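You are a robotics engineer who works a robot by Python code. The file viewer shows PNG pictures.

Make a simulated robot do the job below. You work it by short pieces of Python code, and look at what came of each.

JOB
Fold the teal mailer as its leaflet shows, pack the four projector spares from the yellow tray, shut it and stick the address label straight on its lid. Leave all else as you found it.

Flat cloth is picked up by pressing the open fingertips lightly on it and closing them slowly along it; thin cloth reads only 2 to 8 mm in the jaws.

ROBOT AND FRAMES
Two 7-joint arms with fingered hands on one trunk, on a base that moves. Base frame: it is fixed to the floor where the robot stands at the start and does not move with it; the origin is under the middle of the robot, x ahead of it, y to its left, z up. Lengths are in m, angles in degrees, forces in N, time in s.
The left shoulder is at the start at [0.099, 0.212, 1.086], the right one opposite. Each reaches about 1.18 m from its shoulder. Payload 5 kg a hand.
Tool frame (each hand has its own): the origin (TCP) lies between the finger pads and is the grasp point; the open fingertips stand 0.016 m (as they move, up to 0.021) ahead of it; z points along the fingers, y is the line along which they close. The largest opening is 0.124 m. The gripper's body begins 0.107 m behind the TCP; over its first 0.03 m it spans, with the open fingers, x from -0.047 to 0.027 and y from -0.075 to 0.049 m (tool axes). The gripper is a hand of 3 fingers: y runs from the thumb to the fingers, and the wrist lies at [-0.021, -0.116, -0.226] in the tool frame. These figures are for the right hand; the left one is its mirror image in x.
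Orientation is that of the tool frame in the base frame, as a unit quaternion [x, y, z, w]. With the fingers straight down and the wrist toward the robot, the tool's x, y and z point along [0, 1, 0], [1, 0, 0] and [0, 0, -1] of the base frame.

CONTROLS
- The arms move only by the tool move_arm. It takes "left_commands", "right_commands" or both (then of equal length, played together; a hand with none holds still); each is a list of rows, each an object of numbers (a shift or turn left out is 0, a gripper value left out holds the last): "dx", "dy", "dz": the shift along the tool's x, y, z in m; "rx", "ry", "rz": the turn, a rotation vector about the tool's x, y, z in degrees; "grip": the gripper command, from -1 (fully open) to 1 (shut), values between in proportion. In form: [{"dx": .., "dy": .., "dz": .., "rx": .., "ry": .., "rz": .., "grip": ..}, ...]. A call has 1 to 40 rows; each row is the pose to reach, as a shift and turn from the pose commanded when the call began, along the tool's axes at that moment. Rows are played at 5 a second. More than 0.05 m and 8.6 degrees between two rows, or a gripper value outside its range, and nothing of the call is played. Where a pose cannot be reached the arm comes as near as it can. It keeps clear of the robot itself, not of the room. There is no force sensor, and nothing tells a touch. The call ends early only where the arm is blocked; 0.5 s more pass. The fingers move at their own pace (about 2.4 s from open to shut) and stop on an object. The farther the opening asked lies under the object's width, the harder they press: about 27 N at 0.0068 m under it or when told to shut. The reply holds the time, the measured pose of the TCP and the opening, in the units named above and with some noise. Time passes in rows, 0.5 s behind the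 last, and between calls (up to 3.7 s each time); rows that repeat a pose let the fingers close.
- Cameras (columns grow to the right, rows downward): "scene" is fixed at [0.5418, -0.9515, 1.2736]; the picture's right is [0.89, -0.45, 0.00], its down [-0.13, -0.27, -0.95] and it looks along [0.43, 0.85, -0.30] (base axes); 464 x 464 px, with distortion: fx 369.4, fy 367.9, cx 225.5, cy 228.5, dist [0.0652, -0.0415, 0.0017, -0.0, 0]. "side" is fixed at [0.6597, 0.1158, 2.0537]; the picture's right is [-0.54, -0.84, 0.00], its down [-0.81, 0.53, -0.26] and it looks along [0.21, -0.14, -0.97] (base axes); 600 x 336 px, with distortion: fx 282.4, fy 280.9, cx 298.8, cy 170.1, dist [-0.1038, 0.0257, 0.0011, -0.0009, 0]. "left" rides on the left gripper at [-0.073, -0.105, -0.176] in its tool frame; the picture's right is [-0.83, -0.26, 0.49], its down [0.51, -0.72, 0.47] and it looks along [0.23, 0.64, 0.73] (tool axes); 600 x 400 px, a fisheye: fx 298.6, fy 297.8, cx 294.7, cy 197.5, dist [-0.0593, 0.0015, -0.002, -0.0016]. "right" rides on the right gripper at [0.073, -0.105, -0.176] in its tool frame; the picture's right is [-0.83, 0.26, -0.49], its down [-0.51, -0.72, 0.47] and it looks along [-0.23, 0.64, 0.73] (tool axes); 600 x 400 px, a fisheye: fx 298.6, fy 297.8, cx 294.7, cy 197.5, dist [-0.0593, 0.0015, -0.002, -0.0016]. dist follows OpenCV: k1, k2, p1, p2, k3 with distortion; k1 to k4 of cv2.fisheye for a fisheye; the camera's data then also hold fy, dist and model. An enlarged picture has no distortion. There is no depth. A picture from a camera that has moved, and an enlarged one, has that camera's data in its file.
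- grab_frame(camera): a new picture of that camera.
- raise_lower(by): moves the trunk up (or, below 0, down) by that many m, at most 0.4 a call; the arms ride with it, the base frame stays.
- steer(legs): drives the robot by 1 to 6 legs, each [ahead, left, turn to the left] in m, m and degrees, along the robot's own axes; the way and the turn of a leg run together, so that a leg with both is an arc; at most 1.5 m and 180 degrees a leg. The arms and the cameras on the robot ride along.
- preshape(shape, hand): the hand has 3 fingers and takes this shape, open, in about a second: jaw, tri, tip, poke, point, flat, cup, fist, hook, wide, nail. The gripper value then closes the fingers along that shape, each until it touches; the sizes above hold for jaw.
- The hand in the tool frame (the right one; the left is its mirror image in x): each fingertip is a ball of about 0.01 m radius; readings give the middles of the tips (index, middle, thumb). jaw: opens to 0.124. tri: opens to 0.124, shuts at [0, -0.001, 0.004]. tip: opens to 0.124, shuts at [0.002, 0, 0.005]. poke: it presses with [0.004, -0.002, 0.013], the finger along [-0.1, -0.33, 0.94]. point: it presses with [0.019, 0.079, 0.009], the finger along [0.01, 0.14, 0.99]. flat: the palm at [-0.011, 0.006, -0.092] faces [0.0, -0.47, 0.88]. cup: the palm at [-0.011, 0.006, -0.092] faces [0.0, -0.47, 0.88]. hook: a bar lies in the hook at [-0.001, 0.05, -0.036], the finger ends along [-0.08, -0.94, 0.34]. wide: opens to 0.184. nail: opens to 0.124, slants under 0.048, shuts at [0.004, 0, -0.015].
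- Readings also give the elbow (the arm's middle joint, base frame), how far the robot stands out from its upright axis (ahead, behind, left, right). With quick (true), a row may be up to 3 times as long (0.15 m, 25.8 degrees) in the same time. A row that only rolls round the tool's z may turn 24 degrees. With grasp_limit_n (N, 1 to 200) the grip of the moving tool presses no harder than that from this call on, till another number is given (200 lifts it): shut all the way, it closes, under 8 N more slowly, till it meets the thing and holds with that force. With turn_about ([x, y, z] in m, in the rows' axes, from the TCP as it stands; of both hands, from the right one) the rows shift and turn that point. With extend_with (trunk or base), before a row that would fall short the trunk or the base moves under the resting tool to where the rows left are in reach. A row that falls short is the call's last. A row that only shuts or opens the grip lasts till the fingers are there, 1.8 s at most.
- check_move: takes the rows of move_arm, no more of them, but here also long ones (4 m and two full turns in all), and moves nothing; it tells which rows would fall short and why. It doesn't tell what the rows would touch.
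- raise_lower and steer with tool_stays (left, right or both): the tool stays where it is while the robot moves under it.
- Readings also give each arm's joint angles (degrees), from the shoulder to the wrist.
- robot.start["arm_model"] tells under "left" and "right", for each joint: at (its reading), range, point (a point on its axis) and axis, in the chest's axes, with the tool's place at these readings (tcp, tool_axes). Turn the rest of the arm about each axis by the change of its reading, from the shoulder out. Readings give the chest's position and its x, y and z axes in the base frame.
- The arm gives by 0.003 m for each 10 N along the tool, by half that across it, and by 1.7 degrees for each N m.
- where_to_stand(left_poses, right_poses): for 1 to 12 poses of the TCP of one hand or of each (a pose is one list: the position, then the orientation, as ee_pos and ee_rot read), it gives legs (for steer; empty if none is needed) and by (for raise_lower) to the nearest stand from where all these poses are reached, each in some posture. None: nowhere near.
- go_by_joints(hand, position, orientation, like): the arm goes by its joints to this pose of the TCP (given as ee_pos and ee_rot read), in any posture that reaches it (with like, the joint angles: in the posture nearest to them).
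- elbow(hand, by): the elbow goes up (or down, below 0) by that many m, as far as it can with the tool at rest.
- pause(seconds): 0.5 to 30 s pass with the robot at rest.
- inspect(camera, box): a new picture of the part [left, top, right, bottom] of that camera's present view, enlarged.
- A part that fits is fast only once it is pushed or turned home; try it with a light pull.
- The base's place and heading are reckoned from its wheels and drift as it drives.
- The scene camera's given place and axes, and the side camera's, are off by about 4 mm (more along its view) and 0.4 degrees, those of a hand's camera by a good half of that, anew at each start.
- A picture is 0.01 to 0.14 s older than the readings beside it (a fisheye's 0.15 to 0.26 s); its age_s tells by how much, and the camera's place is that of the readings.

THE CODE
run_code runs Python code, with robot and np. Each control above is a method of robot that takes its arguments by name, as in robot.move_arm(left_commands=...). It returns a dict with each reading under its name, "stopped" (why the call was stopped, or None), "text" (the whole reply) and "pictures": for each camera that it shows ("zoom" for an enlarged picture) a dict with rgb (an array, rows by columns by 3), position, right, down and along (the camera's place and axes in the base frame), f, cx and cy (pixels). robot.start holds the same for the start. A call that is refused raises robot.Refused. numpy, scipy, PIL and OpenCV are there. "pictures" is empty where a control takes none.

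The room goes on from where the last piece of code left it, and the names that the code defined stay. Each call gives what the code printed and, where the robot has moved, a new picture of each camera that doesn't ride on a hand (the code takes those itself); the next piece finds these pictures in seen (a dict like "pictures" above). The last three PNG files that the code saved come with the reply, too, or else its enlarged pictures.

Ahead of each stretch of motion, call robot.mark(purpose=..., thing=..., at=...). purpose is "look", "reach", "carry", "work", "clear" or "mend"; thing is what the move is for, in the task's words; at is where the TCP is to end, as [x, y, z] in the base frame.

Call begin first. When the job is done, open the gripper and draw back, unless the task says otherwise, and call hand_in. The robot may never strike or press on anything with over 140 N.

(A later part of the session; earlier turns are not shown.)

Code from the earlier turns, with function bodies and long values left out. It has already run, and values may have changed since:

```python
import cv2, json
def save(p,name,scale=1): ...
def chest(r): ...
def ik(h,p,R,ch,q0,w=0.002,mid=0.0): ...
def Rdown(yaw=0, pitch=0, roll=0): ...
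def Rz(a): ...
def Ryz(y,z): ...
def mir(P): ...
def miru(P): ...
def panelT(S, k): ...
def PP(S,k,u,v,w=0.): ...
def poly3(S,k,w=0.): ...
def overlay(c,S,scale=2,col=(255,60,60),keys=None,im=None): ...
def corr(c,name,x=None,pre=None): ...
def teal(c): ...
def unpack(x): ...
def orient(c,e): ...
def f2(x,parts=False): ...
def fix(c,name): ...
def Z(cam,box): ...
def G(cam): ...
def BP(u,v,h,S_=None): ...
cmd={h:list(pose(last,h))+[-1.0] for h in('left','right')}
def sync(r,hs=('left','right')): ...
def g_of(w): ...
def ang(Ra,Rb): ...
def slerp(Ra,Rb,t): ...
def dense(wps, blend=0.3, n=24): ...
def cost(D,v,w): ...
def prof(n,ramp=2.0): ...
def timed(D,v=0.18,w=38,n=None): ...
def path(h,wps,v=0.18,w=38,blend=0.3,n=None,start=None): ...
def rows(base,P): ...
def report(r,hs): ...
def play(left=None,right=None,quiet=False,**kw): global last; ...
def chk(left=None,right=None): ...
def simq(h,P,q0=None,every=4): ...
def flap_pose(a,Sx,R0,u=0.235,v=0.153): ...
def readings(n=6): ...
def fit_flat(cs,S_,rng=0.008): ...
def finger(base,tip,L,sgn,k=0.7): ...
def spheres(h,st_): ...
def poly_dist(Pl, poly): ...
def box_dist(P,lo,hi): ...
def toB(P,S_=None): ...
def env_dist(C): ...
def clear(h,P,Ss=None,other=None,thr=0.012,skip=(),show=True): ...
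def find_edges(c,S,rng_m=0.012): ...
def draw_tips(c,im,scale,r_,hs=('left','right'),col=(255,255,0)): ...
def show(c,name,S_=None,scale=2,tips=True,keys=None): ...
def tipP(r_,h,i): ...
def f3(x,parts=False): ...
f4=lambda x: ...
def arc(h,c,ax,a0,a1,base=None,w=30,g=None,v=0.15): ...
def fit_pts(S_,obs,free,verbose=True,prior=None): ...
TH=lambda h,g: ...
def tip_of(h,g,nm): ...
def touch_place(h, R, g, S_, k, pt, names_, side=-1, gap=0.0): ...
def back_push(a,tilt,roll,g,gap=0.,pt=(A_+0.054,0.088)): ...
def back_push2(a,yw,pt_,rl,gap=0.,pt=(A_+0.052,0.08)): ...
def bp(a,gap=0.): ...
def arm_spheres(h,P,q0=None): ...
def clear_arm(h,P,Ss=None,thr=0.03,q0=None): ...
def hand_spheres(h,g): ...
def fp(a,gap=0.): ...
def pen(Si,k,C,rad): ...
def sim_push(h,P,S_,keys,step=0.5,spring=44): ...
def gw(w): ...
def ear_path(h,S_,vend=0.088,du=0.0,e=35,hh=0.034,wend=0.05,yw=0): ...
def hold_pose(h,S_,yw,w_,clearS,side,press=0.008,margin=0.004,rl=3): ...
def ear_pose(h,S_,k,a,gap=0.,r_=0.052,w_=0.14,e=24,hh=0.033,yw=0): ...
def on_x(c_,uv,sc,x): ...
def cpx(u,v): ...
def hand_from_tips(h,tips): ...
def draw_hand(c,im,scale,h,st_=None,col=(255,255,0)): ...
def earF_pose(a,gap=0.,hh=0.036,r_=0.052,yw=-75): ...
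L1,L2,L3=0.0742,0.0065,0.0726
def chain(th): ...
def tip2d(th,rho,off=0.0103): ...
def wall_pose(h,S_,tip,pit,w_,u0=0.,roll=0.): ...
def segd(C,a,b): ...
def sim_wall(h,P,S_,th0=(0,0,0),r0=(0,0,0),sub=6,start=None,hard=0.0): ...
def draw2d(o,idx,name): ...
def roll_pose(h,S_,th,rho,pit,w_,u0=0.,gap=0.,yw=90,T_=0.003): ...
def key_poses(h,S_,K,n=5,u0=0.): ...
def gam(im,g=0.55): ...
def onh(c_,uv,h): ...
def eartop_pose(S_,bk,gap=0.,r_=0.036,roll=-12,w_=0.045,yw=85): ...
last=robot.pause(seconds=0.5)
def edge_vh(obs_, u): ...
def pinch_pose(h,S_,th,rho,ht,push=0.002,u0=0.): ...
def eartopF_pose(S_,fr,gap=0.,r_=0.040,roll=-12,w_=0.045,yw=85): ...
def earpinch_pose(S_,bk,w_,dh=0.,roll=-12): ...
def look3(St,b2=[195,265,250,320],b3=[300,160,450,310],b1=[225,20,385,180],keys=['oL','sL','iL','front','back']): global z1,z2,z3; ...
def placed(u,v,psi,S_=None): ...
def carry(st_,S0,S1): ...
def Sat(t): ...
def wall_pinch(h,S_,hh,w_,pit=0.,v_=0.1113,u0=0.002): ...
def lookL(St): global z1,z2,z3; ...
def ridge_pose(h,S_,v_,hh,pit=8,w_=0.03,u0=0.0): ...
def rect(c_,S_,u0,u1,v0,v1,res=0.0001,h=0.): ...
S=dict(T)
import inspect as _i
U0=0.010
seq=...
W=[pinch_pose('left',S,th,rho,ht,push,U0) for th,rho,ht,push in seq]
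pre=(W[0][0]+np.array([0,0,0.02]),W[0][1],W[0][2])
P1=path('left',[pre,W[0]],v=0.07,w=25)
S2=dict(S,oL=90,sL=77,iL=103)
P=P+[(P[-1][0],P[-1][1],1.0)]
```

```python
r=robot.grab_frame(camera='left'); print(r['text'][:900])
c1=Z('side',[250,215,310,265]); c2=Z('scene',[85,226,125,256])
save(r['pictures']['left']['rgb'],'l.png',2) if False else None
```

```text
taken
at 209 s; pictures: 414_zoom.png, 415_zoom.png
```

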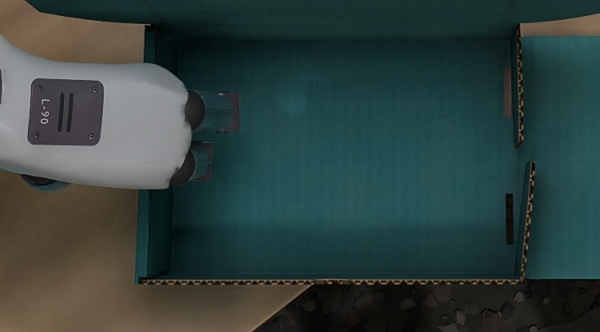

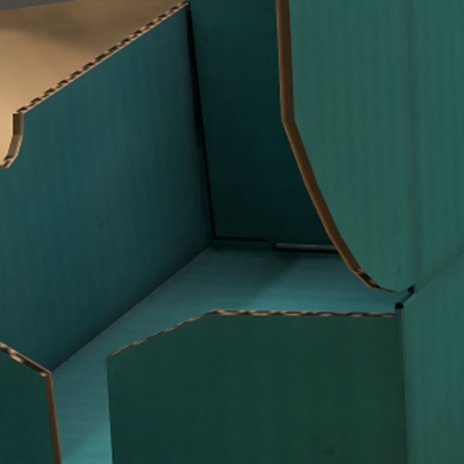

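```python
def zz(box=[100,238,118,252]):
    c=Z('scene',box); return c
ref=zz(); ref2=Z('side',[255,225,280,260])
pinchL=list(cmd['left'])
robot.mark(purpose='work',thing='left side wall tabs of the mailer',at=[float(x) for x in pinchL[0]+np.array([0,0,-0.014])])
P=[(pinchL[0]+np.array([0,0,-d]),pinchL[1],1.0) for d in (0.003,0.007,0.011,0.014)]
play(left=P)
print(last['left_width'])
aft=zz(); aft2=Z('side',[255,225,280,260])
save(np.hstack([gam(ref['rgb'],0.6),gam(aft['rgb'],0.6)]),'cmp.png')
save(np.hstack([gam(ref2['rgb'],0.6),gam(aft2['rgb'],0.6)]),'cmp2.png')
```

```text
t 210.4 rows 4
left pos [0.7748 0.2339 0.909 ] err mm [ 0.8 -0.2 11. ] deg [-0.2 -0.4  0. ] w 0.0109 q [69.4, 22.2, -44.1, 92.1, 88.5, -98.1, -67.8] 
   tips [[-0.0067, 0.0092, 0.0038], [0.0153, 0.0111, 0.0033], [0.0003, -0.0122, 0.0023]]
0.0109
at 210 s; pictures: scene, side, cmp.png, cmp2.png
```

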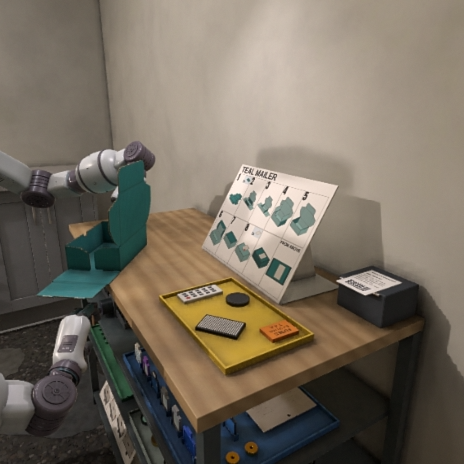

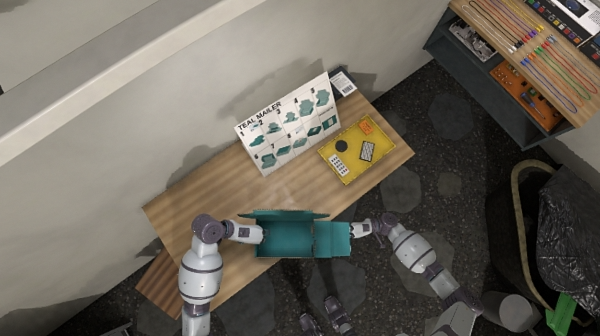

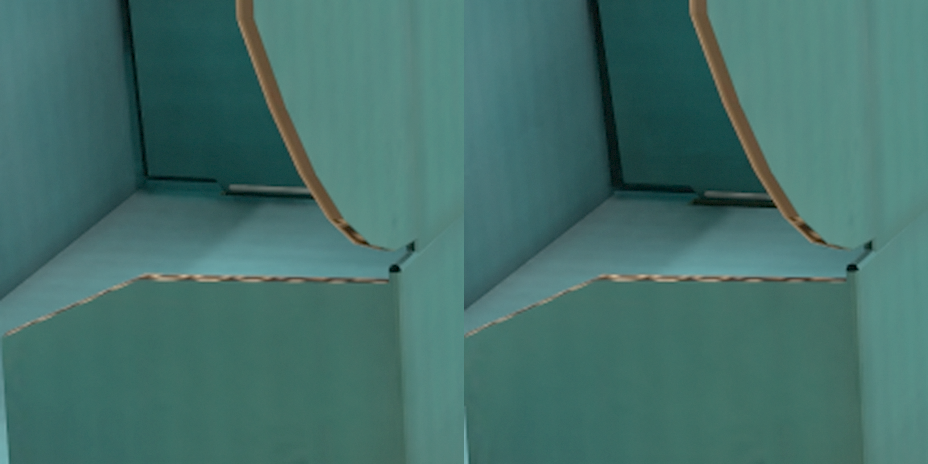

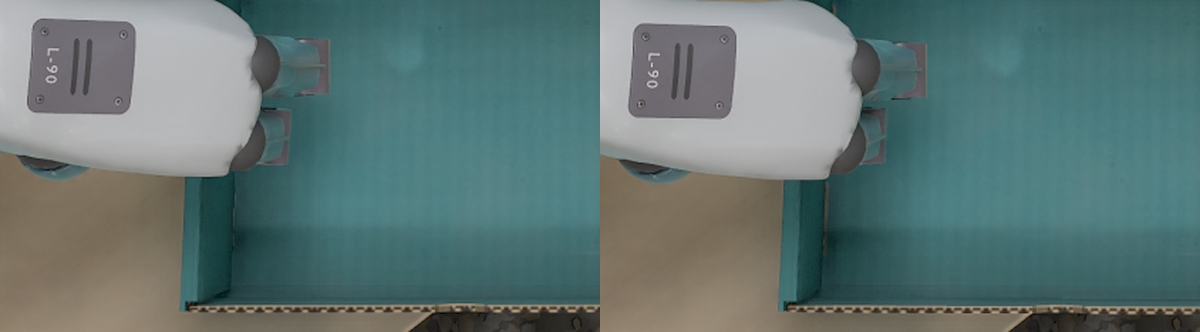

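```python
a=Z('scene',[70,205,147,282]); b=Z('side',[240,215,340,271])
def crop(c,box,s=4,g=0.6):
    x0,y0,x1,y1=box; return cv2.resize(gam(c['rgb'],g)[y0:y1,x0:x1],None,fx=s,fy=s,interpolation=cv2.INTER_CUBIC)
save(crop(a,[170,190,310,290],6),'a.png'); save(crop(b,[60,20,240,280],4),'b.png')
```

```text
at 210 s; pictures: a.png, b.png
```

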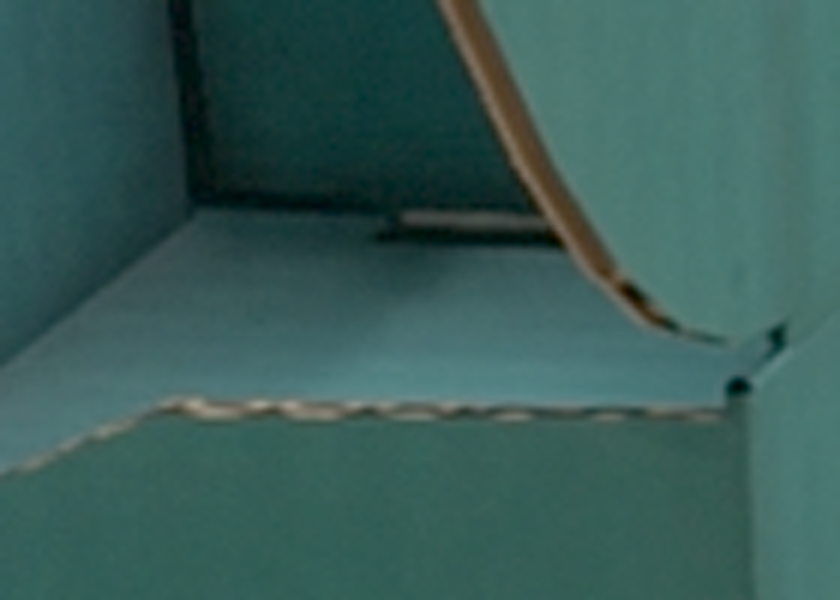

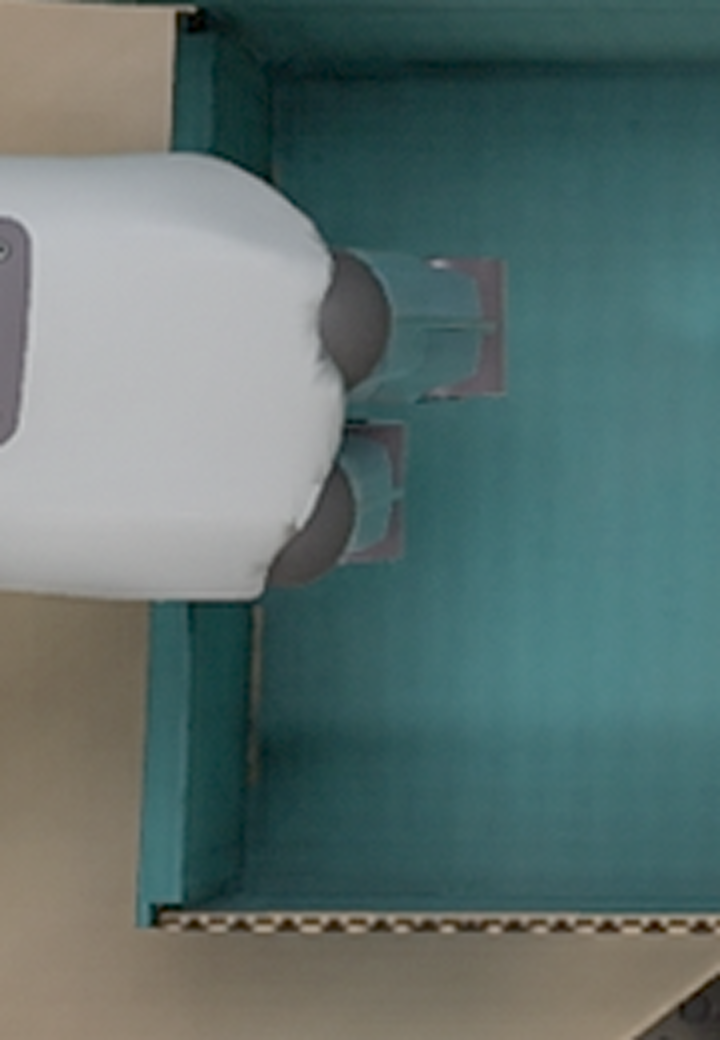

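```python
P=[(pinchL[0]+np.array([0,0,-d]),pinchL[1],1.0) for d in (0.0165,0.019)]
play(left=P)
a2=Z('scene',[70,205,147,282]); b2=Z('side',[240,215,340,271])
save(np.vstack([crop(a,[170,200,310,250],6),crop(a2,[170,200,310,250],6)]),'a.png'); save(np.hstack([crop(b,[60,20,180,280],4),crop(b2,[60,20,180,280],4)]),'b.png')
```

```text
t 211.1 rows 2
left pos [0.7745 0.234  0.9093] err mm [ 0.5 -0.1 16.3] deg [-0.3 -0.5  0. ] w 0.0107 q [69.3, 22.2, -44.0, 91.9, 88.5, -98.0, -68.0] 
   tips [[-0.0091, 0.011, 0.004], [0.0149, 0.0122, 0.0033], [0.0003, -0.0122, 0.0023]]
at 211 s; pictures: scene, side, a.png, b.png
```

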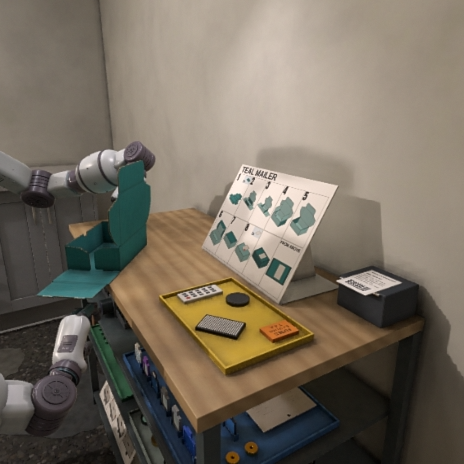

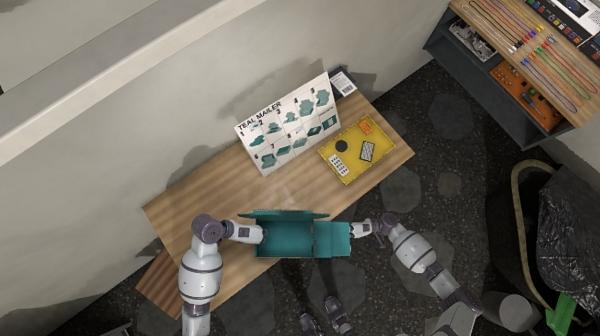

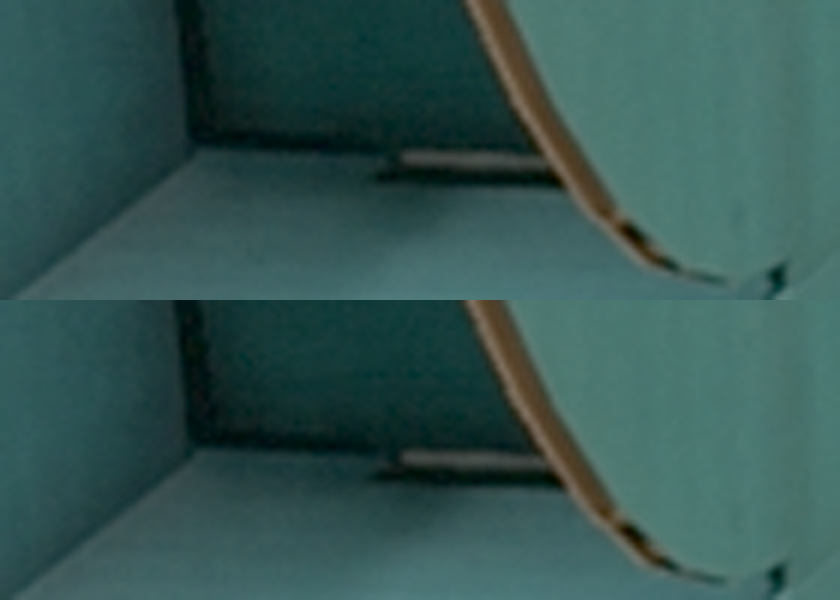

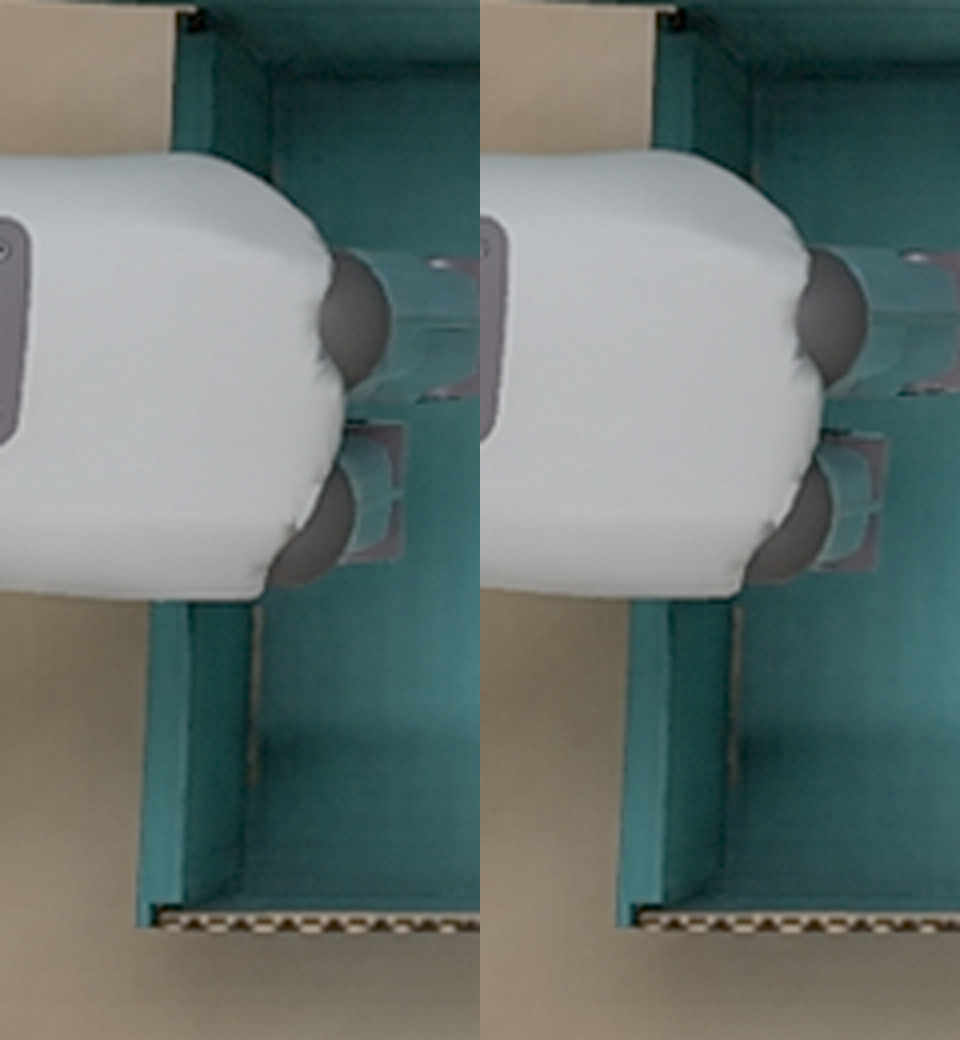

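```python
robot.mark(purpose='clear',thing='left side wall of the mailer',at=[float(x) for x in pinchL[0]+np.array([0,0,-0.003])])
p0=pinchL[0]
P=[(p0+np.array([0,0,-0.012]),pinchL[1],1.0),(p0+np.array([0,0,-0.005]),pinchL[1],1.0),(p0+np.array([0,0,-0.003]),pinchL[1],gw(0.012)),(p0+np.array([0,0,-0.003]),pinchL[1],gw(0.026))]
play(left=P)
a2=Z('scene',[70,205,147,282]); b2=Z('side',[240,215,340,271])
save(crop(a2,[130,100,330,280],4),'a.png'); save(np.hstack([crop(b,[60,20,180,280],4),crop(b2,[60,20,180,280],4)]),'b.png')
```

```text
t 213.4 rows 4
left pos [0.7735 0.2348 0.912 ] err mm [-0.5  0.7  3. ] deg [-0.1 -0.2 -0.1] w 0.0243 q [69.5, 22.3, -44.0, 92.3, 88.7, -98.5, -67.4] 
   tips [[-0.0078, 0.0226, 0.006], [0.0157, 0.022, 0.005], [0.0, -0.0233, 0.0046]]
at 213 s; pictures: scene, side, a.png, b.png
```

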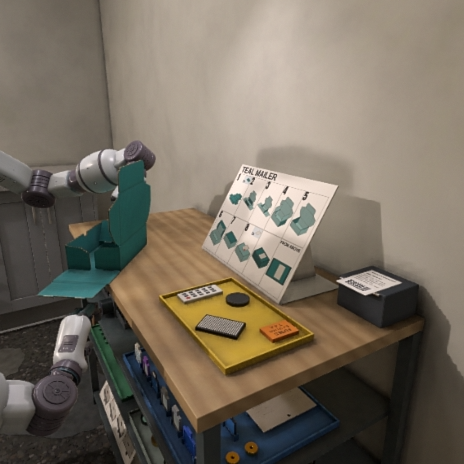

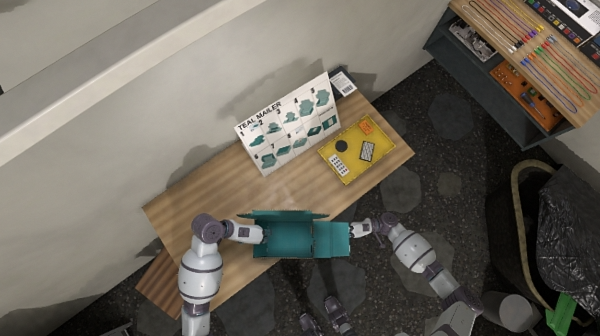

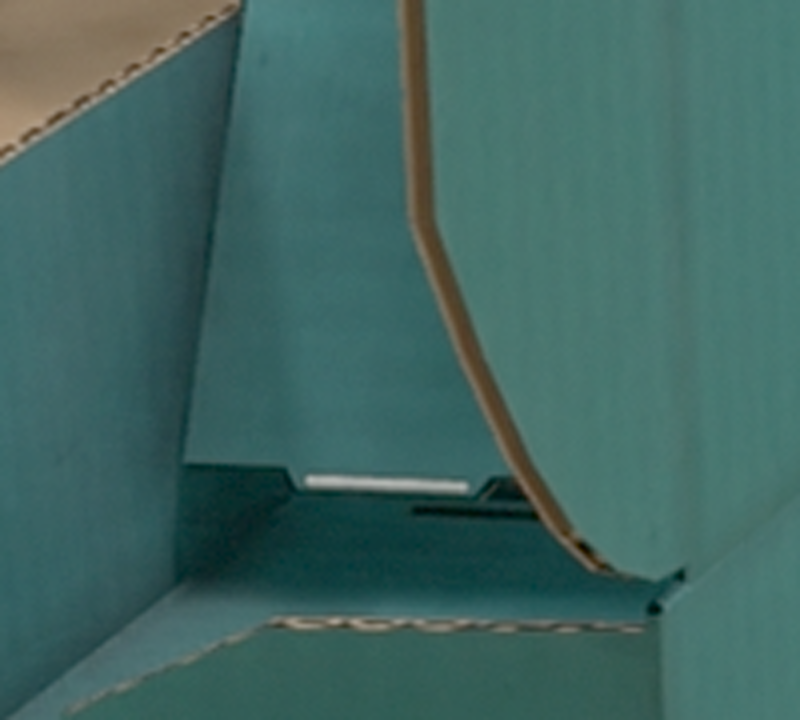

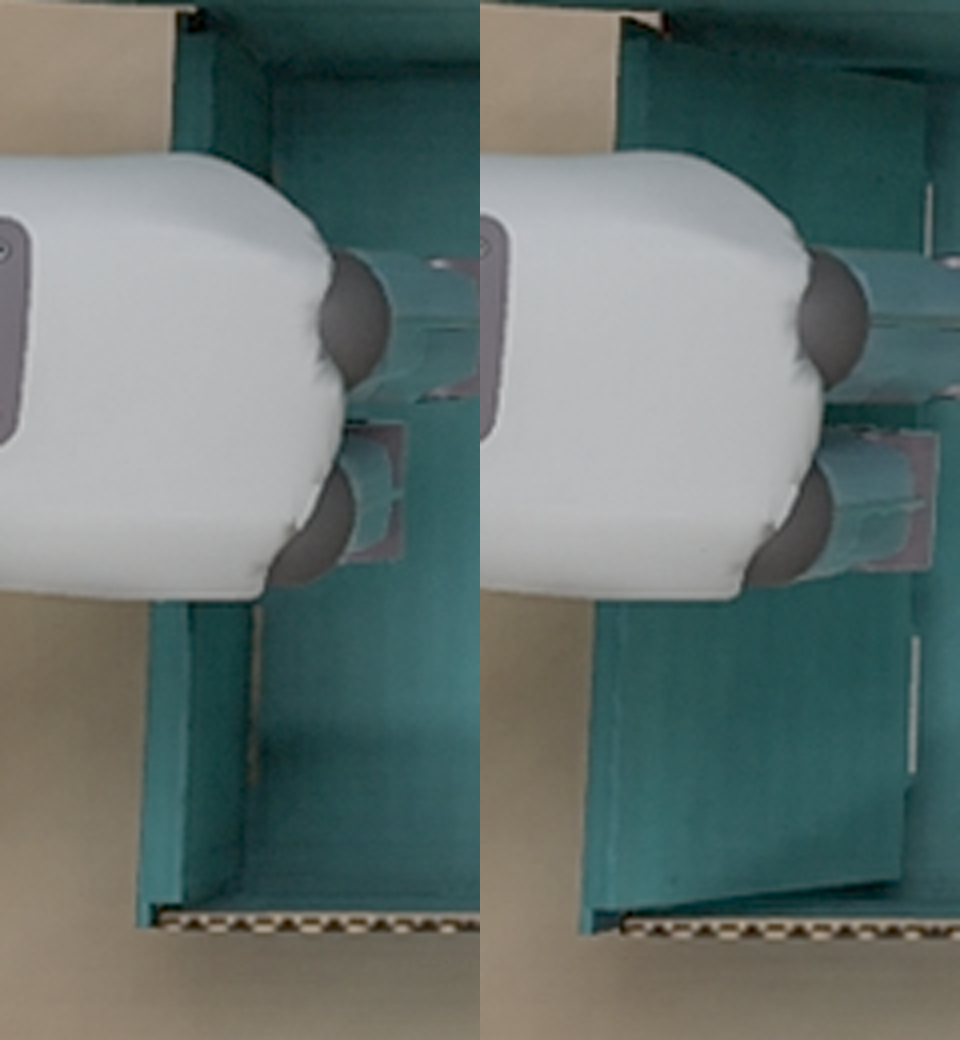

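```python
a3=Z('scene',[70,205,147,282]); b3=Z('side',[240,215,340,271])
save(crop(a3,[130,100,330,280],4),'a.png'); save(np.hstack([crop(b,[60,20,180,280],4),crop(b3,[60,20,180,280],4)]),'b.png')
```

```text
at 213 s; pictures: a.png, b.png
```

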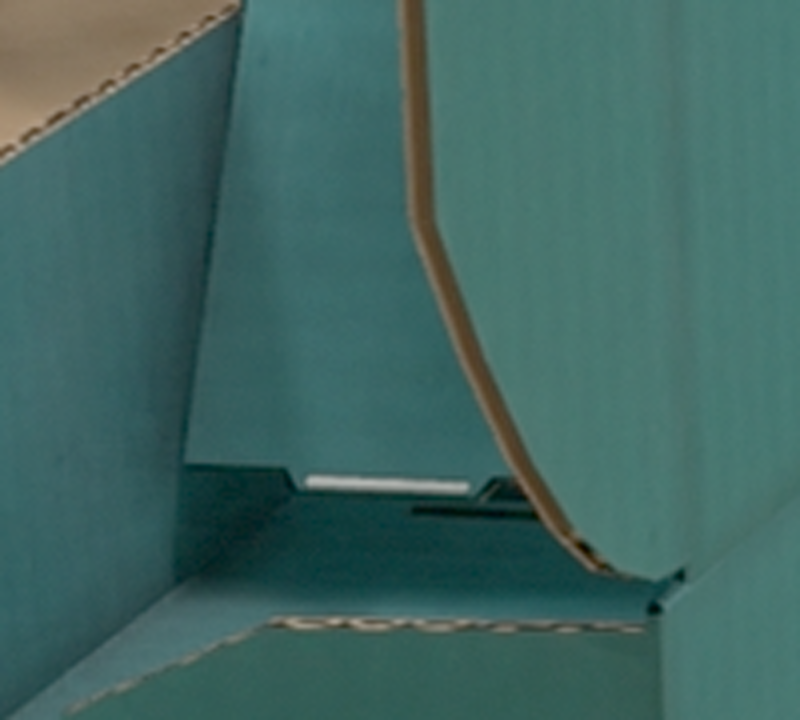

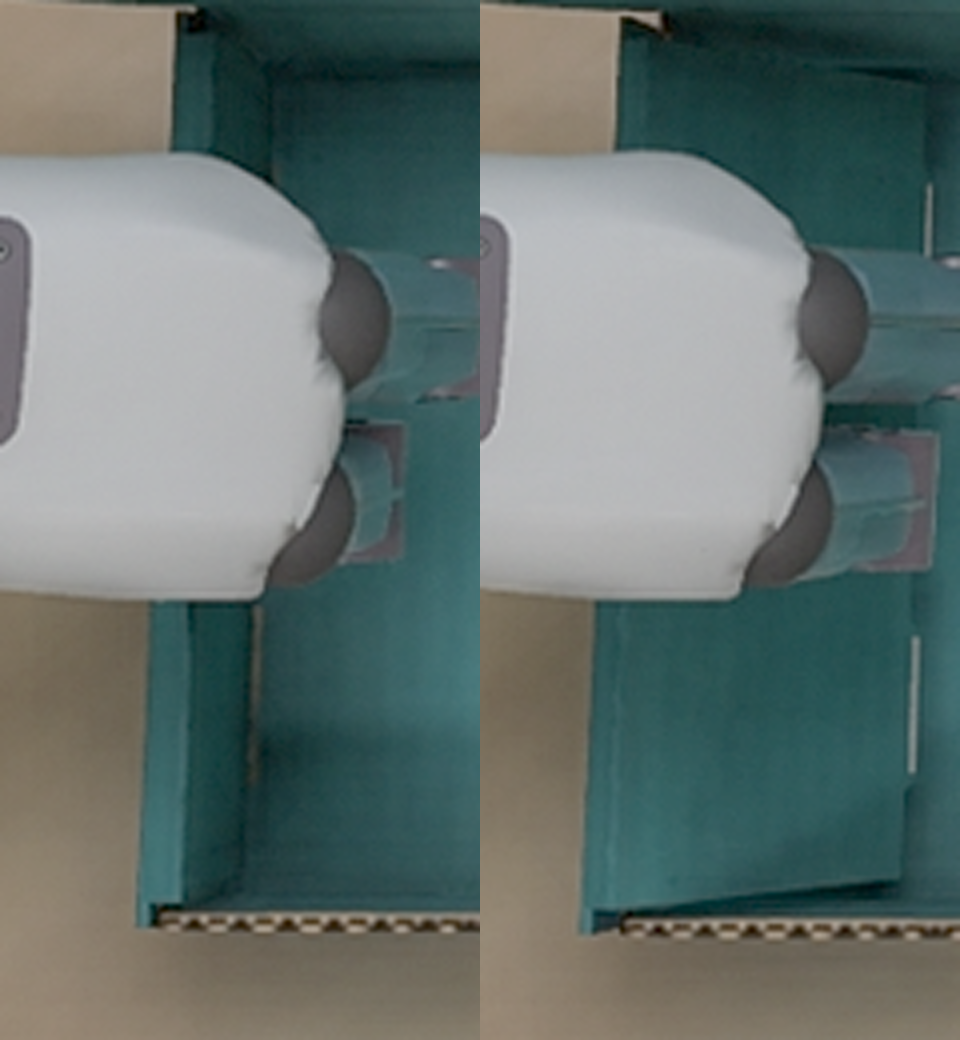

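```python
l1=Z('scene',[262,185,332,255]); l2=Z('side',[255,85,335,130])
save(cv2.resize(l1['rgb'],None,fx=2,fy=2,interpolation=cv2.INTER_CUBIC),'l1.png')
save(cv2.resize(l2['rgb'],None,fx=2,fy=2,interpolation=cv2.INTER_CUBIC),'l2.png')
def ncrop(c,box,s):
    x0,y0,x1,y1=box; im=c['rgb'][y0:y1,x0:x1].astype(float); im=(im/np.percentile(im,97))**0.8; return cv2.resize((np.clip(im,0,1)*255).astype(np.uint8),None,fx=s,fy=s,interpolation=cv2.INTER_CUBIC)
save(np.vstack([ncrop(ref,[120,160,320,215],5),ncrop(aft,[125,168,325,223],5)]),'n.png')
```

```text
at 213 s; pictures: l1.png, l2.png, n.png
```

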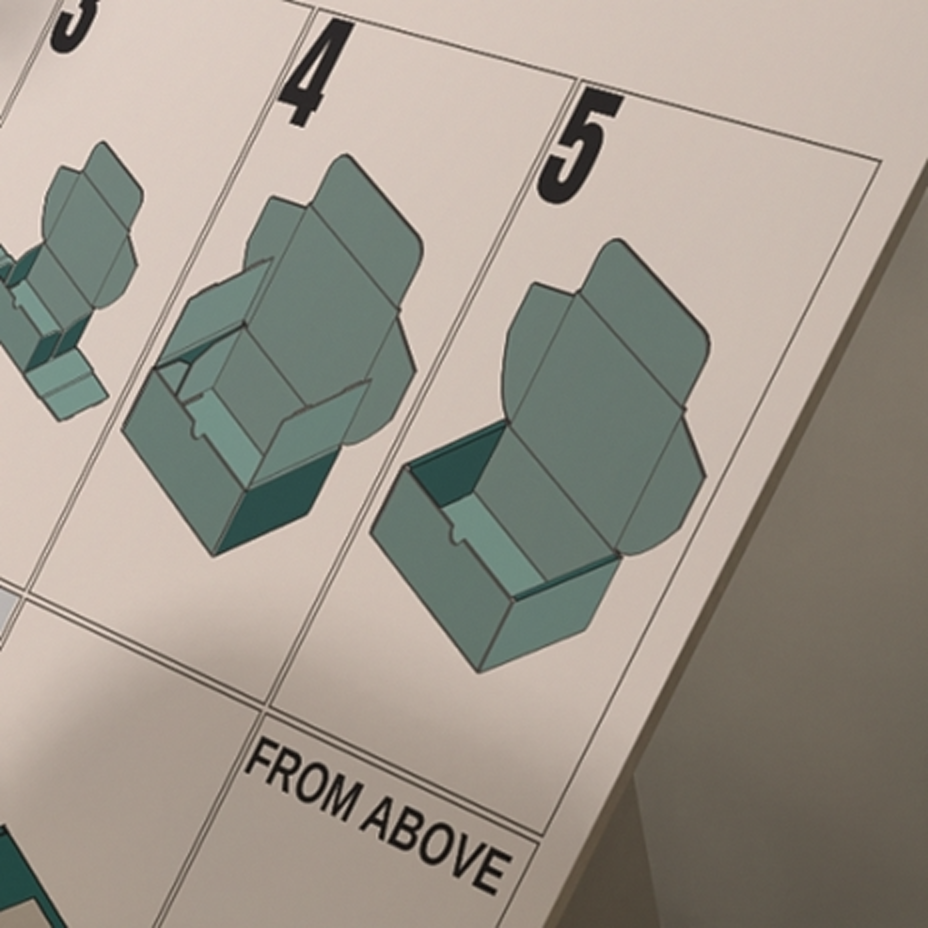

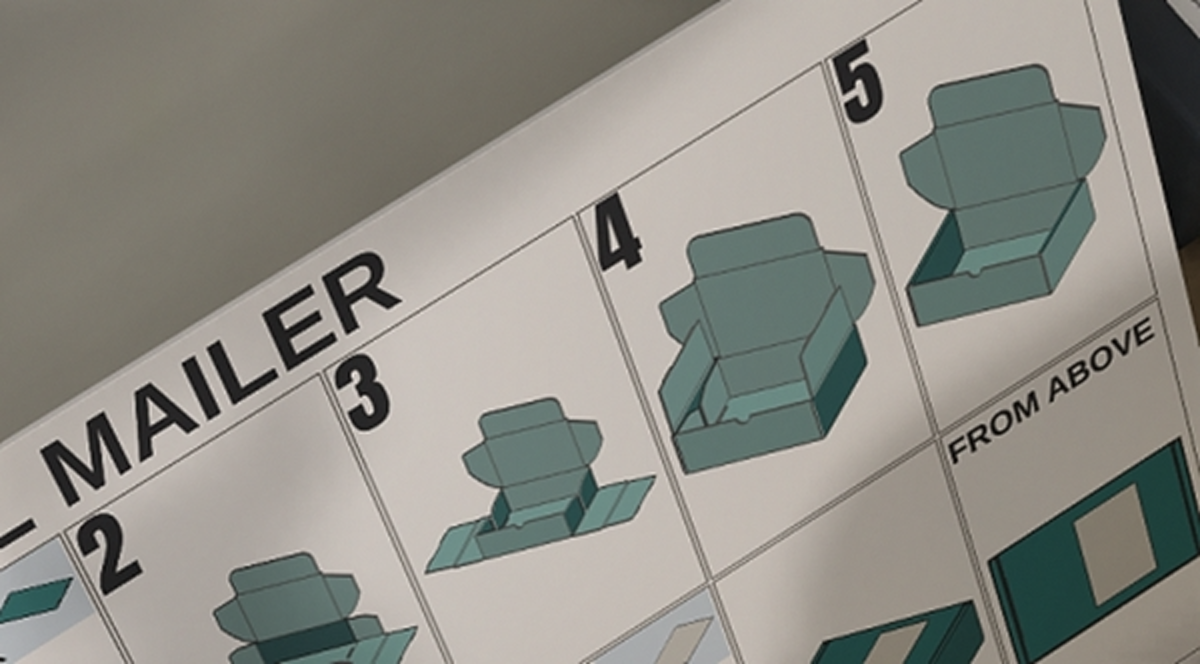

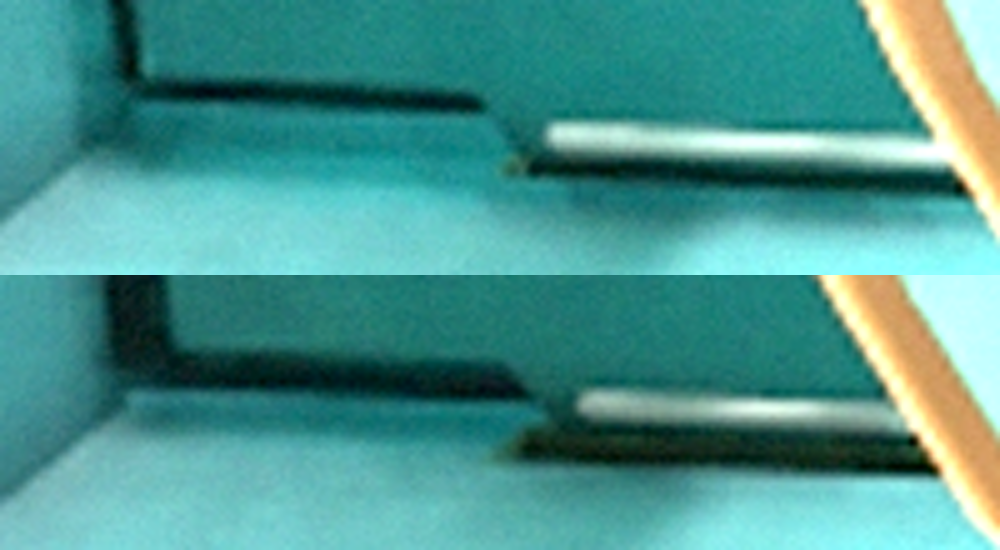

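```python
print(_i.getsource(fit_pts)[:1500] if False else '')
Sp=dict(S,oL=90,sL=75,iL=105)
lowL=pinch_pose('left',Sp,(90,75,105),0.044,0.031,0.002,0.016)
print(np.round(toB(lowL[0],S),4),lowL[1][:,2].round(2))
def press_pose(h,S_,u,v,hh,yaw,pit,roll=0):
    R=Rdown(yaw,pit,roll); c=np.array([0,-0.011,0.004])
    return (BP(u,v,hh,S_)-R@c,R,1.0)
ch=chest(last)
for yaw in (-10,5,20,35):
  for pit in (25,35):
    st=press_pose('right',Sp,-0.05,0.107,0.083,yaw,pit)
    q,e,er,pts=ik('right',st[0],st[1],ch,np.array([10,20,0,90,0,-40,0.]),w=0.004)
    q2,e2,er2,pts2=ik('right',st[0],st[1],ch,np.array(last['right_joint angles']),w=0.004)
    print(yaw,pit,q.round(0),round(e,4),pts[3].round(2),'|',q2.round(0),round(e2,4),pts2[3].round(2))
    o=clear('right',[st],Sp,other=[lowL],thr=0.03,skip=('sL','iL','oL','eFL','eBL'),show=False)
    print('    ',', '.join('%s/%s %.0f'%(k[0],k[1],v[0]*1000) for k,v in sorted(o.items(),key=lambda kv:kv[1][0])[:6]))
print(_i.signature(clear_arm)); print(robot.start['arm_model']['right'])
```

```text
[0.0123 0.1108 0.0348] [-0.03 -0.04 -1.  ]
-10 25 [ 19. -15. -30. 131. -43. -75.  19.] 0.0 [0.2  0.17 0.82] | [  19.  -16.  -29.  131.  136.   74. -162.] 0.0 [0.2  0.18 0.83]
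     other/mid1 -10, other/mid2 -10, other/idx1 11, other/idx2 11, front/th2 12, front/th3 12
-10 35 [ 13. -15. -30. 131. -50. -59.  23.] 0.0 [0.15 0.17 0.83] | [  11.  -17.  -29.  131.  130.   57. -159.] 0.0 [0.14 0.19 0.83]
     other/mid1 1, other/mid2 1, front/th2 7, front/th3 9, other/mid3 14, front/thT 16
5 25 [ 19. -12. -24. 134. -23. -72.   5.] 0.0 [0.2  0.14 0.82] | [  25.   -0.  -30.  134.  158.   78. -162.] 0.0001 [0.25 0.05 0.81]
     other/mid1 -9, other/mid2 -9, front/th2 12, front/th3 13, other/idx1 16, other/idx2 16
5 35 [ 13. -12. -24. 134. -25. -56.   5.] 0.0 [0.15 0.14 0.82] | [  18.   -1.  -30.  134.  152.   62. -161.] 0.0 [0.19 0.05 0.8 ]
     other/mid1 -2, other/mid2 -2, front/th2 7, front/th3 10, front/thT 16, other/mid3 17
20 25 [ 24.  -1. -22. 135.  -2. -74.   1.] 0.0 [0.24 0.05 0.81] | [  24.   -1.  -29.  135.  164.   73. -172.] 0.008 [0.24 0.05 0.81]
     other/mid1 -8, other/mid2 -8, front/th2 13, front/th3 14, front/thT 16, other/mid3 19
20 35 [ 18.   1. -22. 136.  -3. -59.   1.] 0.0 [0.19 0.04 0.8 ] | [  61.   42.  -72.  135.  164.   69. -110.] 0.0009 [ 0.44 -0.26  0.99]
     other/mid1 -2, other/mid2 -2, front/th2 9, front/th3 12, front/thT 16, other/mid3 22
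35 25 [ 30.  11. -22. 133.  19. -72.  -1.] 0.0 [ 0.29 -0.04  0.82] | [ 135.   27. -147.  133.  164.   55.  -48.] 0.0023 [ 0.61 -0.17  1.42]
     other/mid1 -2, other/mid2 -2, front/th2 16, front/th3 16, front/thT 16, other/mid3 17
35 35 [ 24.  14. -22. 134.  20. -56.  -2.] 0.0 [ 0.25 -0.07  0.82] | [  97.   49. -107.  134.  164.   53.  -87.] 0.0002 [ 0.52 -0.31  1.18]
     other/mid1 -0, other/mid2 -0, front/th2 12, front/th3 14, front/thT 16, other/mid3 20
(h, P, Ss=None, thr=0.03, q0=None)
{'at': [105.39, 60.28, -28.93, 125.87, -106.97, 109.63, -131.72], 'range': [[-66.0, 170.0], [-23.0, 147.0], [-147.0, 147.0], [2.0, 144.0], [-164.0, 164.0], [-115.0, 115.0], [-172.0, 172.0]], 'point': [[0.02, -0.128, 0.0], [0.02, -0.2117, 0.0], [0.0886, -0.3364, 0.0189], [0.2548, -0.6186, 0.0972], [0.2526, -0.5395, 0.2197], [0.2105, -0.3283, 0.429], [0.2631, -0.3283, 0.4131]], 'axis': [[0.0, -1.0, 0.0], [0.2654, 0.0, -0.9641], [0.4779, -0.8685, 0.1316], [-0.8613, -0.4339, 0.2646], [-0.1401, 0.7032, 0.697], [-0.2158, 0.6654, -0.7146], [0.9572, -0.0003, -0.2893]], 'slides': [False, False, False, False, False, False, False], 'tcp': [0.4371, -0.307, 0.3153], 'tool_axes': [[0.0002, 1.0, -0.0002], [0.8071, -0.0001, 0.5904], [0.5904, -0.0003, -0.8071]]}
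at 213 s; pictures: none, as the robot has not moved
```

```python
def top_pose(h,wall,S_,u,v,hh,pit,w_,dyaw=0,roll=0):
    # hand h reaches across the box; its two fingertips centre on (u,v,hh) over the given wall
    sg=1 if wall=='L' else -1; R=Rdown(S_['yaw']+90*sg+dyaw,pit,roll); g=gw(w_); C,rad,nm=hand_spheres(h,g); c=(C[nm.index('idxT')]+C[nm.index('midT')])/2
    return (BP(u,sg*v,hh,S_)-R@c,R,g)
def worst(o,n=7): return ', '.join('%s/%s %.0f@%d'%(k[0],k[1],v[0]*1000,v[1]) for k,v in sorted(o.items(),key=lambda kv:kv[1][0])[:n])
for u0 in (0.016,0.024):
  lowL=pinch_pose('left',Sp,(90,75,105),0.044,0.031,0.002,u0)
  print('left',worst(clear('left',[lowL],Sp,thr=0.03,skip=('sL','iL','oL','eFL','eBL'),show=False)))
  for pit in (15,25,35):
    st=top_pose('right','L',Sp,-0.047,0.107,0.083,pit,0.03)
    q,e,er,pts=ik('right',st[0],st[1],ch,np.array([30,11,-22,133,19,-60,0.]),w=0.004)
    print(u0,pit,q.round(0),round(e,4),pts[3].round(2))
    print('    ',worst(clear('right',[st],Sp,other=[lowL],thr=0.04,skip=('sL','iL','oL','eFL','eBL'),show=False)))
```

```text
left fL/flange 15@0, base/idxT 22@0, base/midT 22@0, base/thT 22@0, table/thT 23@0, table/idxT 24@0, table/midT 24@0
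0.016 15 [ 39.  23. -23. 128.  47. -79. -11.] 0.0 [ 0.36 -0.14  0.86]
     other/mid1 5@0, front/idxT 9@0, other/mid2 10@0, front/thT 12@0, front/th3 14@0, front/idx3 15@0, front/th2 17@0
0.016 25 [ 33.  25. -21. 129.  51. -65. -16.] 0.0 [ 0.31 -0.16  0.86]
     other/mid1 5@0, other/mid2 8@0, front/idxT 9@0, front/th2 11@0, front/thT 12@0, front/th3 12@0, front/idx3 15@0
0.016 35 [ 28.  26. -19. 128.  57. -52. -24.] 0.0 [ 0.27 -0.17  0.85]
     other/mid1 5@0, other/mid2 7@0, front/idxT 9@0, front/th2 10@0, front/thT 12@0, front/th3 12@0, front/idx3 15@0
left fL/flange 7@0, fL/palm 21@0, base/idxT 22@0, base/midT 22@0, lid/palm 22@0, base/thT 22@0, table/thT 23@0
0.024 15 [ 39.  23. -23. 128.  47. -79. -11.] 0.0 [ 0.36 -0.14  0.86]
     front/idxT 9@0, front/thT 12@0, other/mid1 13@0, front/th3 14@0, front/idx3 15@0, front/th2 17@0, other/mid2 18@0
0.024 25 [ 33.  25. -21. 129.  51. -65. -16.] 0.0 [ 0.31 -0.16  0.86]
     front/idxT 9@0, front/th2 11@0, front/thT 12@0, front/th3 12@0, other/mid1 13@0, front/idx3 15@0, other/mid2 16@0
0.024 35 [ 28.  26. -19. 128.  57. -52. -24.] 0.0 [ 0.27 -0.17  0.85]
     front/idxT 9@0, front/th2 10@0, front/thT 12@0, front/th3 12@0, other/mid1 13@0, other/mid2 15@0, front/idx3 15@0
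at 213 s; pictures: none, as the robot has not moved
```

```python
U0=0.018
Sc=dict(S,oL=87,sL=58,iL=92)
seq=[((87,50,80),0.030,0.052,-0.003),((88,50,82),0.042,0.044,-0.001),((90,55,89),0.043,0.040,0.002),((90,62,96),0.043,0.036,0.002),((90,69,103),0.043,0.034,0.002),((90,74,107),0.043,0.032,0.002)]
WL=[pinch_pose('left',S,th,rho,ht,push,U0) for th,rho,ht,push in seq]
for w_ in WL: print(np.round(toB(w_[0],S),4), np.round(w_[1][:,2],2), round((1-w_[2])/2*0.184,4))
print('now',np.round(toB(cmd['left'][0],S),4),np.round(toB(cmd['right'][0],S),4))
preR=top_pose('right','L',Sp,-0.049,0.107,0.101,25,0.03)
ya=S['yaw']+90
WR=[(BP(-0.145,-0.215,-0.07,S),Rdown(ya,57,0),gw(0.04)),(BP(-0.15,-0.14,0.09,S),Rdown(ya,45,0),gw(0.03)),(BP(-0.075,0.03,0.125,S),Rdown(ya,30,0),gw(0.03)),preR]
PR=path('right',WR,v=0.22,w=38,blend=0.4)
PL=path('left',WL,v=0.05,w=25,n=len(PR)-3)
print(len(PR),len(PL))
print(worst(clear('right',PR,Sp,other=PL,thr=0.04,show=False),10))
print(worst(clear('left',PL,Sp,thr=0.03,skip=('sL','iL','oL','eFL','eBL'),show=False)))
clear_arm('right',PR,Sp); simq('right',PR,every=3); chk(left=PL,right=PR)
```

```text
[0.0142 0.1082 0.0633] [-0.19 -0.29 -0.94] 0.0305
[0.0143 0.1019 0.0547] [-0.16 -0.24 -0.96] 0.0366
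[0.0143 0.1    0.048 ] [-0.11 -0.16 -0.98] 0.0286
[0.0142 0.1032 0.042 ] [-0.07 -0.11 -0.99] 0.0206
[0.0142 0.1077 0.0381] [-0.03 -0.04 -1.  ] 0.0113
[0.0142 0.111  0.0358] [-0.02 -0.04 -1.  ] 0.0048
now [0.0063 0.1108 0.0562] [ 0.0242 -0.2185 -0.1232]
15 12
iR/mid1 -7@2, iR/mid2 4@2, iR/palm 7@2, other/mid1 9@14, other/mid2 9@14, iR/idx1 10@2, front/thT 12@13, iL/idxT 16@14, iL/midT 16@14, sL/idxT 16@14
fL/flange 13@10, base/idxT 23@11, base/midT 23@11, base/thT 23@11, table/thT 24@11, table/idxT 25@11, table/midT 25@11
right arm: 
0 [ 0.591 -0.039  0.736] [  -0.   41.   -2.   94.  151.  -63. -120.] 0.0 0.0 elbow [ 0.09 -0.28  0.94]
3 [0.495 0.031 0.781] [ -19.   40.    3.  115.  148.  -49. -122.] 0.0 0.0 elbow [-0.02 -0.27  0.99]
6 [0.494 0.089 0.889] [ -25.   53.    3.  137.  143.  -23. -110.] 0.0 0.0 elbow [ 0.01 -0.35  1.07]
9 [0.572 0.154 0.958] [  44.   78.  -59.  144.  160.    9. -106.] 0.0007 0.3 elbow [ 0.26 -0.43  1.17]
12 [0.678 0.222 0.967] [ 127.   54. -134.  135.  159.   24.  -75.] 0.0 0.0 elbow [ 0.5  -0.34  1.33]
14 [0.709 0.243 0.947] [ 131.   44. -139.  130.  156.   25.  -65.] 0.0 0.0 elbow [ 0.55 -0.29  1.37]
right hand would fall short: row 9, 10 (row 9: joint 4 at its end (1 is at the shoulder); short by 0.011 m and 1.0 degrees; another posture of the arm reaches the last pose; with extend_with the robot looks for a place from which the rows are in reach)
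left fingertips at the last pose, as now bent (base frame): [[0.762, 0.215, 0.886], [0.781, 0.203, 0.886], [0.794, 0.25, 0.885]]
right fingertips at the last pose, as now bent (base frame): [[0.721, 0.276, 0.958], [0.741, 0.262, 0.957], [0.692, 0.217, 0.93]]
at 213 s; pictures: scene, side
```

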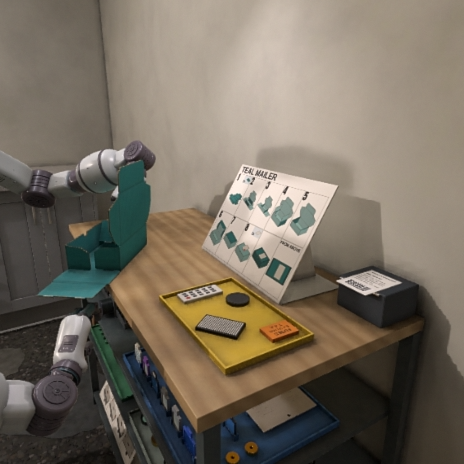

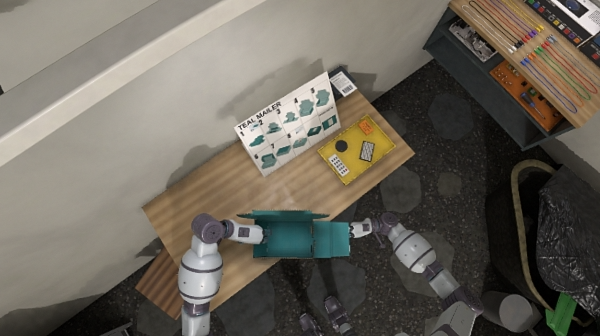

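```python
WR=[(BP(0.005,-0.33,-0.075,S),Rdown(ya,55,0),gw(0.035)),(BP(-0.01,-0.335,0.06,S),Rdown(ya,35,0),gw(0.03)),(BP(-0.035,-0.16,0.15,S),Rdown(ya,22,0),gw(0.03)),(BP(-0.05,0.04,0.135,S),Rdown(ya,25,0),gw(0.03)),preR]
PR=path('right',WR,v=0.24,w=40,blend=0.45)
PL=path('left',WL,v=0.05,w=25,n=14); PL=[tuple(cmd['left'])]*(len(PR)-17)+PL
print(len(PR),len(PL))
print(worst(clear('right',PR,Sp,other=PL,thr=0.04,show=False),10))
clear_arm('right',PR,Sp); simq('right',PR,every=3); chk(left=PL,right=PR)
```

```text
16 14
other/mid2 9@15, other/mid1 9@15, front/thT 12@15, other/mid3 14@13, iL/idxT 16@15, iL/midT 16@15, sL/idxT 16@15, sL/midT 16@15, front/th3 16@15, iR/mid1 18@1
right arm: 
0 [ 0.593 -0.067  0.739] [  -1.   42.   -1.   92.  152.  -65. -120.] 0.0 0.0 elbow [ 0.09 -0.29  0.94]
3 [ 0.524 -0.132  0.831] [ -26.   50.   22.  112.  150.  -53. -110.] 0.0 0.0 elbow [-0.   -0.34  1.07]
6 [ 0.543 -0.07   0.946] [-48.  66.  45. 134. 134. -31. -79.] 0.0 0.0 elbow [ 0.05 -0.42  1.2 ]
9 [0.601 0.049 0.994] [-54.  89.  55. 142.  83. -17. -13.] 0.0001 0.0 elbow [ 0.23 -0.45  1.27]
12 [0.67  0.173 0.991] [-61. 114.  61. 137.  24. -19.  57.] 0.0 0.0 elbow [ 0.42 -0.39  1.29]
15 [0.709 0.243 0.947] [-60. 129.  54. 130.  -5. -23.  90.] 0.0 0.0 elbow [ 0.53 -0.32  1.3 ]
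every row is in reach
left fingertips at the last pose, as now bent (base frame): [[0.762, 0.215, 0.886], [0.781, 0.203, 0.886], [0.794, 0.25, 0.885]]
right fingertips at the last pose, as now bent (base frame): [[0.721, 0.276, 0.958], [0.741, 0.262, 0.957], [0.692, 0.217, 0.93]]
at 213 s; pictures: scene, side
```

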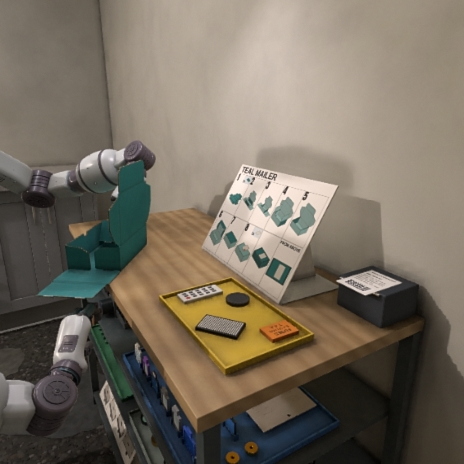

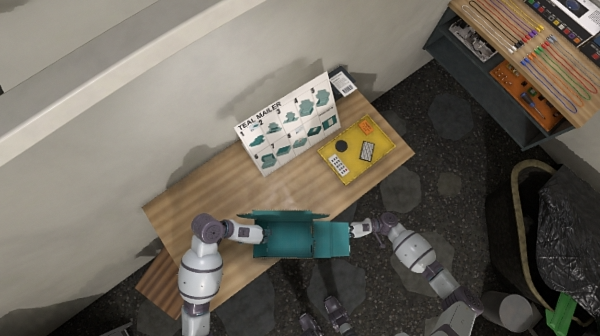

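```python
robot.mark(purpose='mend',thing='top fold of the left side wall of the mailer',at=[float(x) for x in preR[0]])
PR=path('right',WR,v=0.22,w=36,blend=0.45)
PL=path('left',WL,v=0.05,w=25,n=15)
play(left=PL,right=PR)
print(last['right_elbow'])
```

```text
t 218.3 rows 18
left pos [0.7812 0.2302 0.8945] err mm [0.5 0.3 5.9] deg [-0.3 -0.1 -0.1] w 0.012 q [70.3, 21.7, -45.5, 91.0, 87.0, -97.7, -68.2] 
   tips [[-0.0091, 0.0117, 0.0039], [0.016, 0.0151, 0.0047], [0.0001, -0.0104, 0.0015]]
right pos [0.711  0.2433 0.9479] err mm [1.7 0.1 0.4] deg [ 0.3 -0.2 -0.1] w 0.0289 q [-61.9, 128.0, 57.9, 130.3, -0.3, -22.4, 83.7] 
   tips [[0.0088, 0.0257, 0.0054], [-0.0153, 0.0248, 0.0051], [0.0007, -0.0257, 0.0044]]
[0.5197, -0.3231, 1.2843]
at 218 s; pictures: scene, side
```

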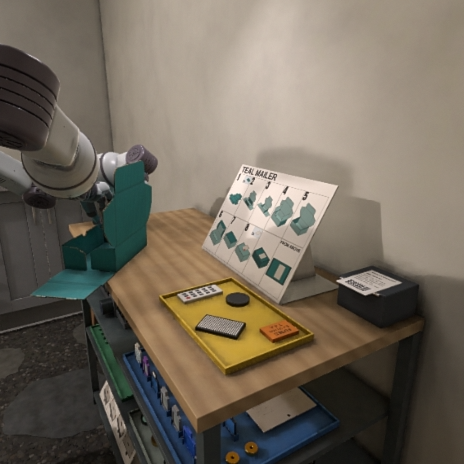

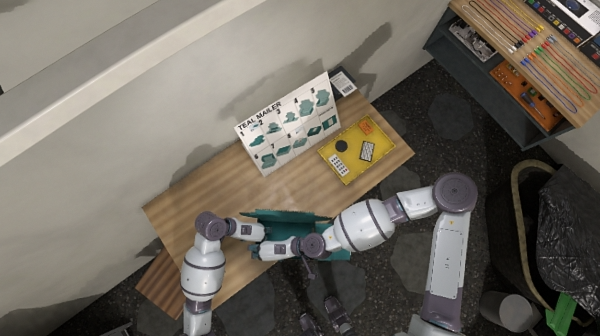

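```python
g=G('right'); save(gam(g['rgb'],0.7),'g.png',2) if False else show(g,'g.png',Sp,2,keys=['base','front','iL','sL','oL'])
a2=Z('scene',[70,205,147,282]); b2=Z('side',[240,215,340,271])
save(crop(a2,[130,100,330,280],4),'a.png'); save(crop(b2,[40,20,280,300],3),'b.png')
```

```text
at 218 s; pictures: g.png, a.png, b.png
```

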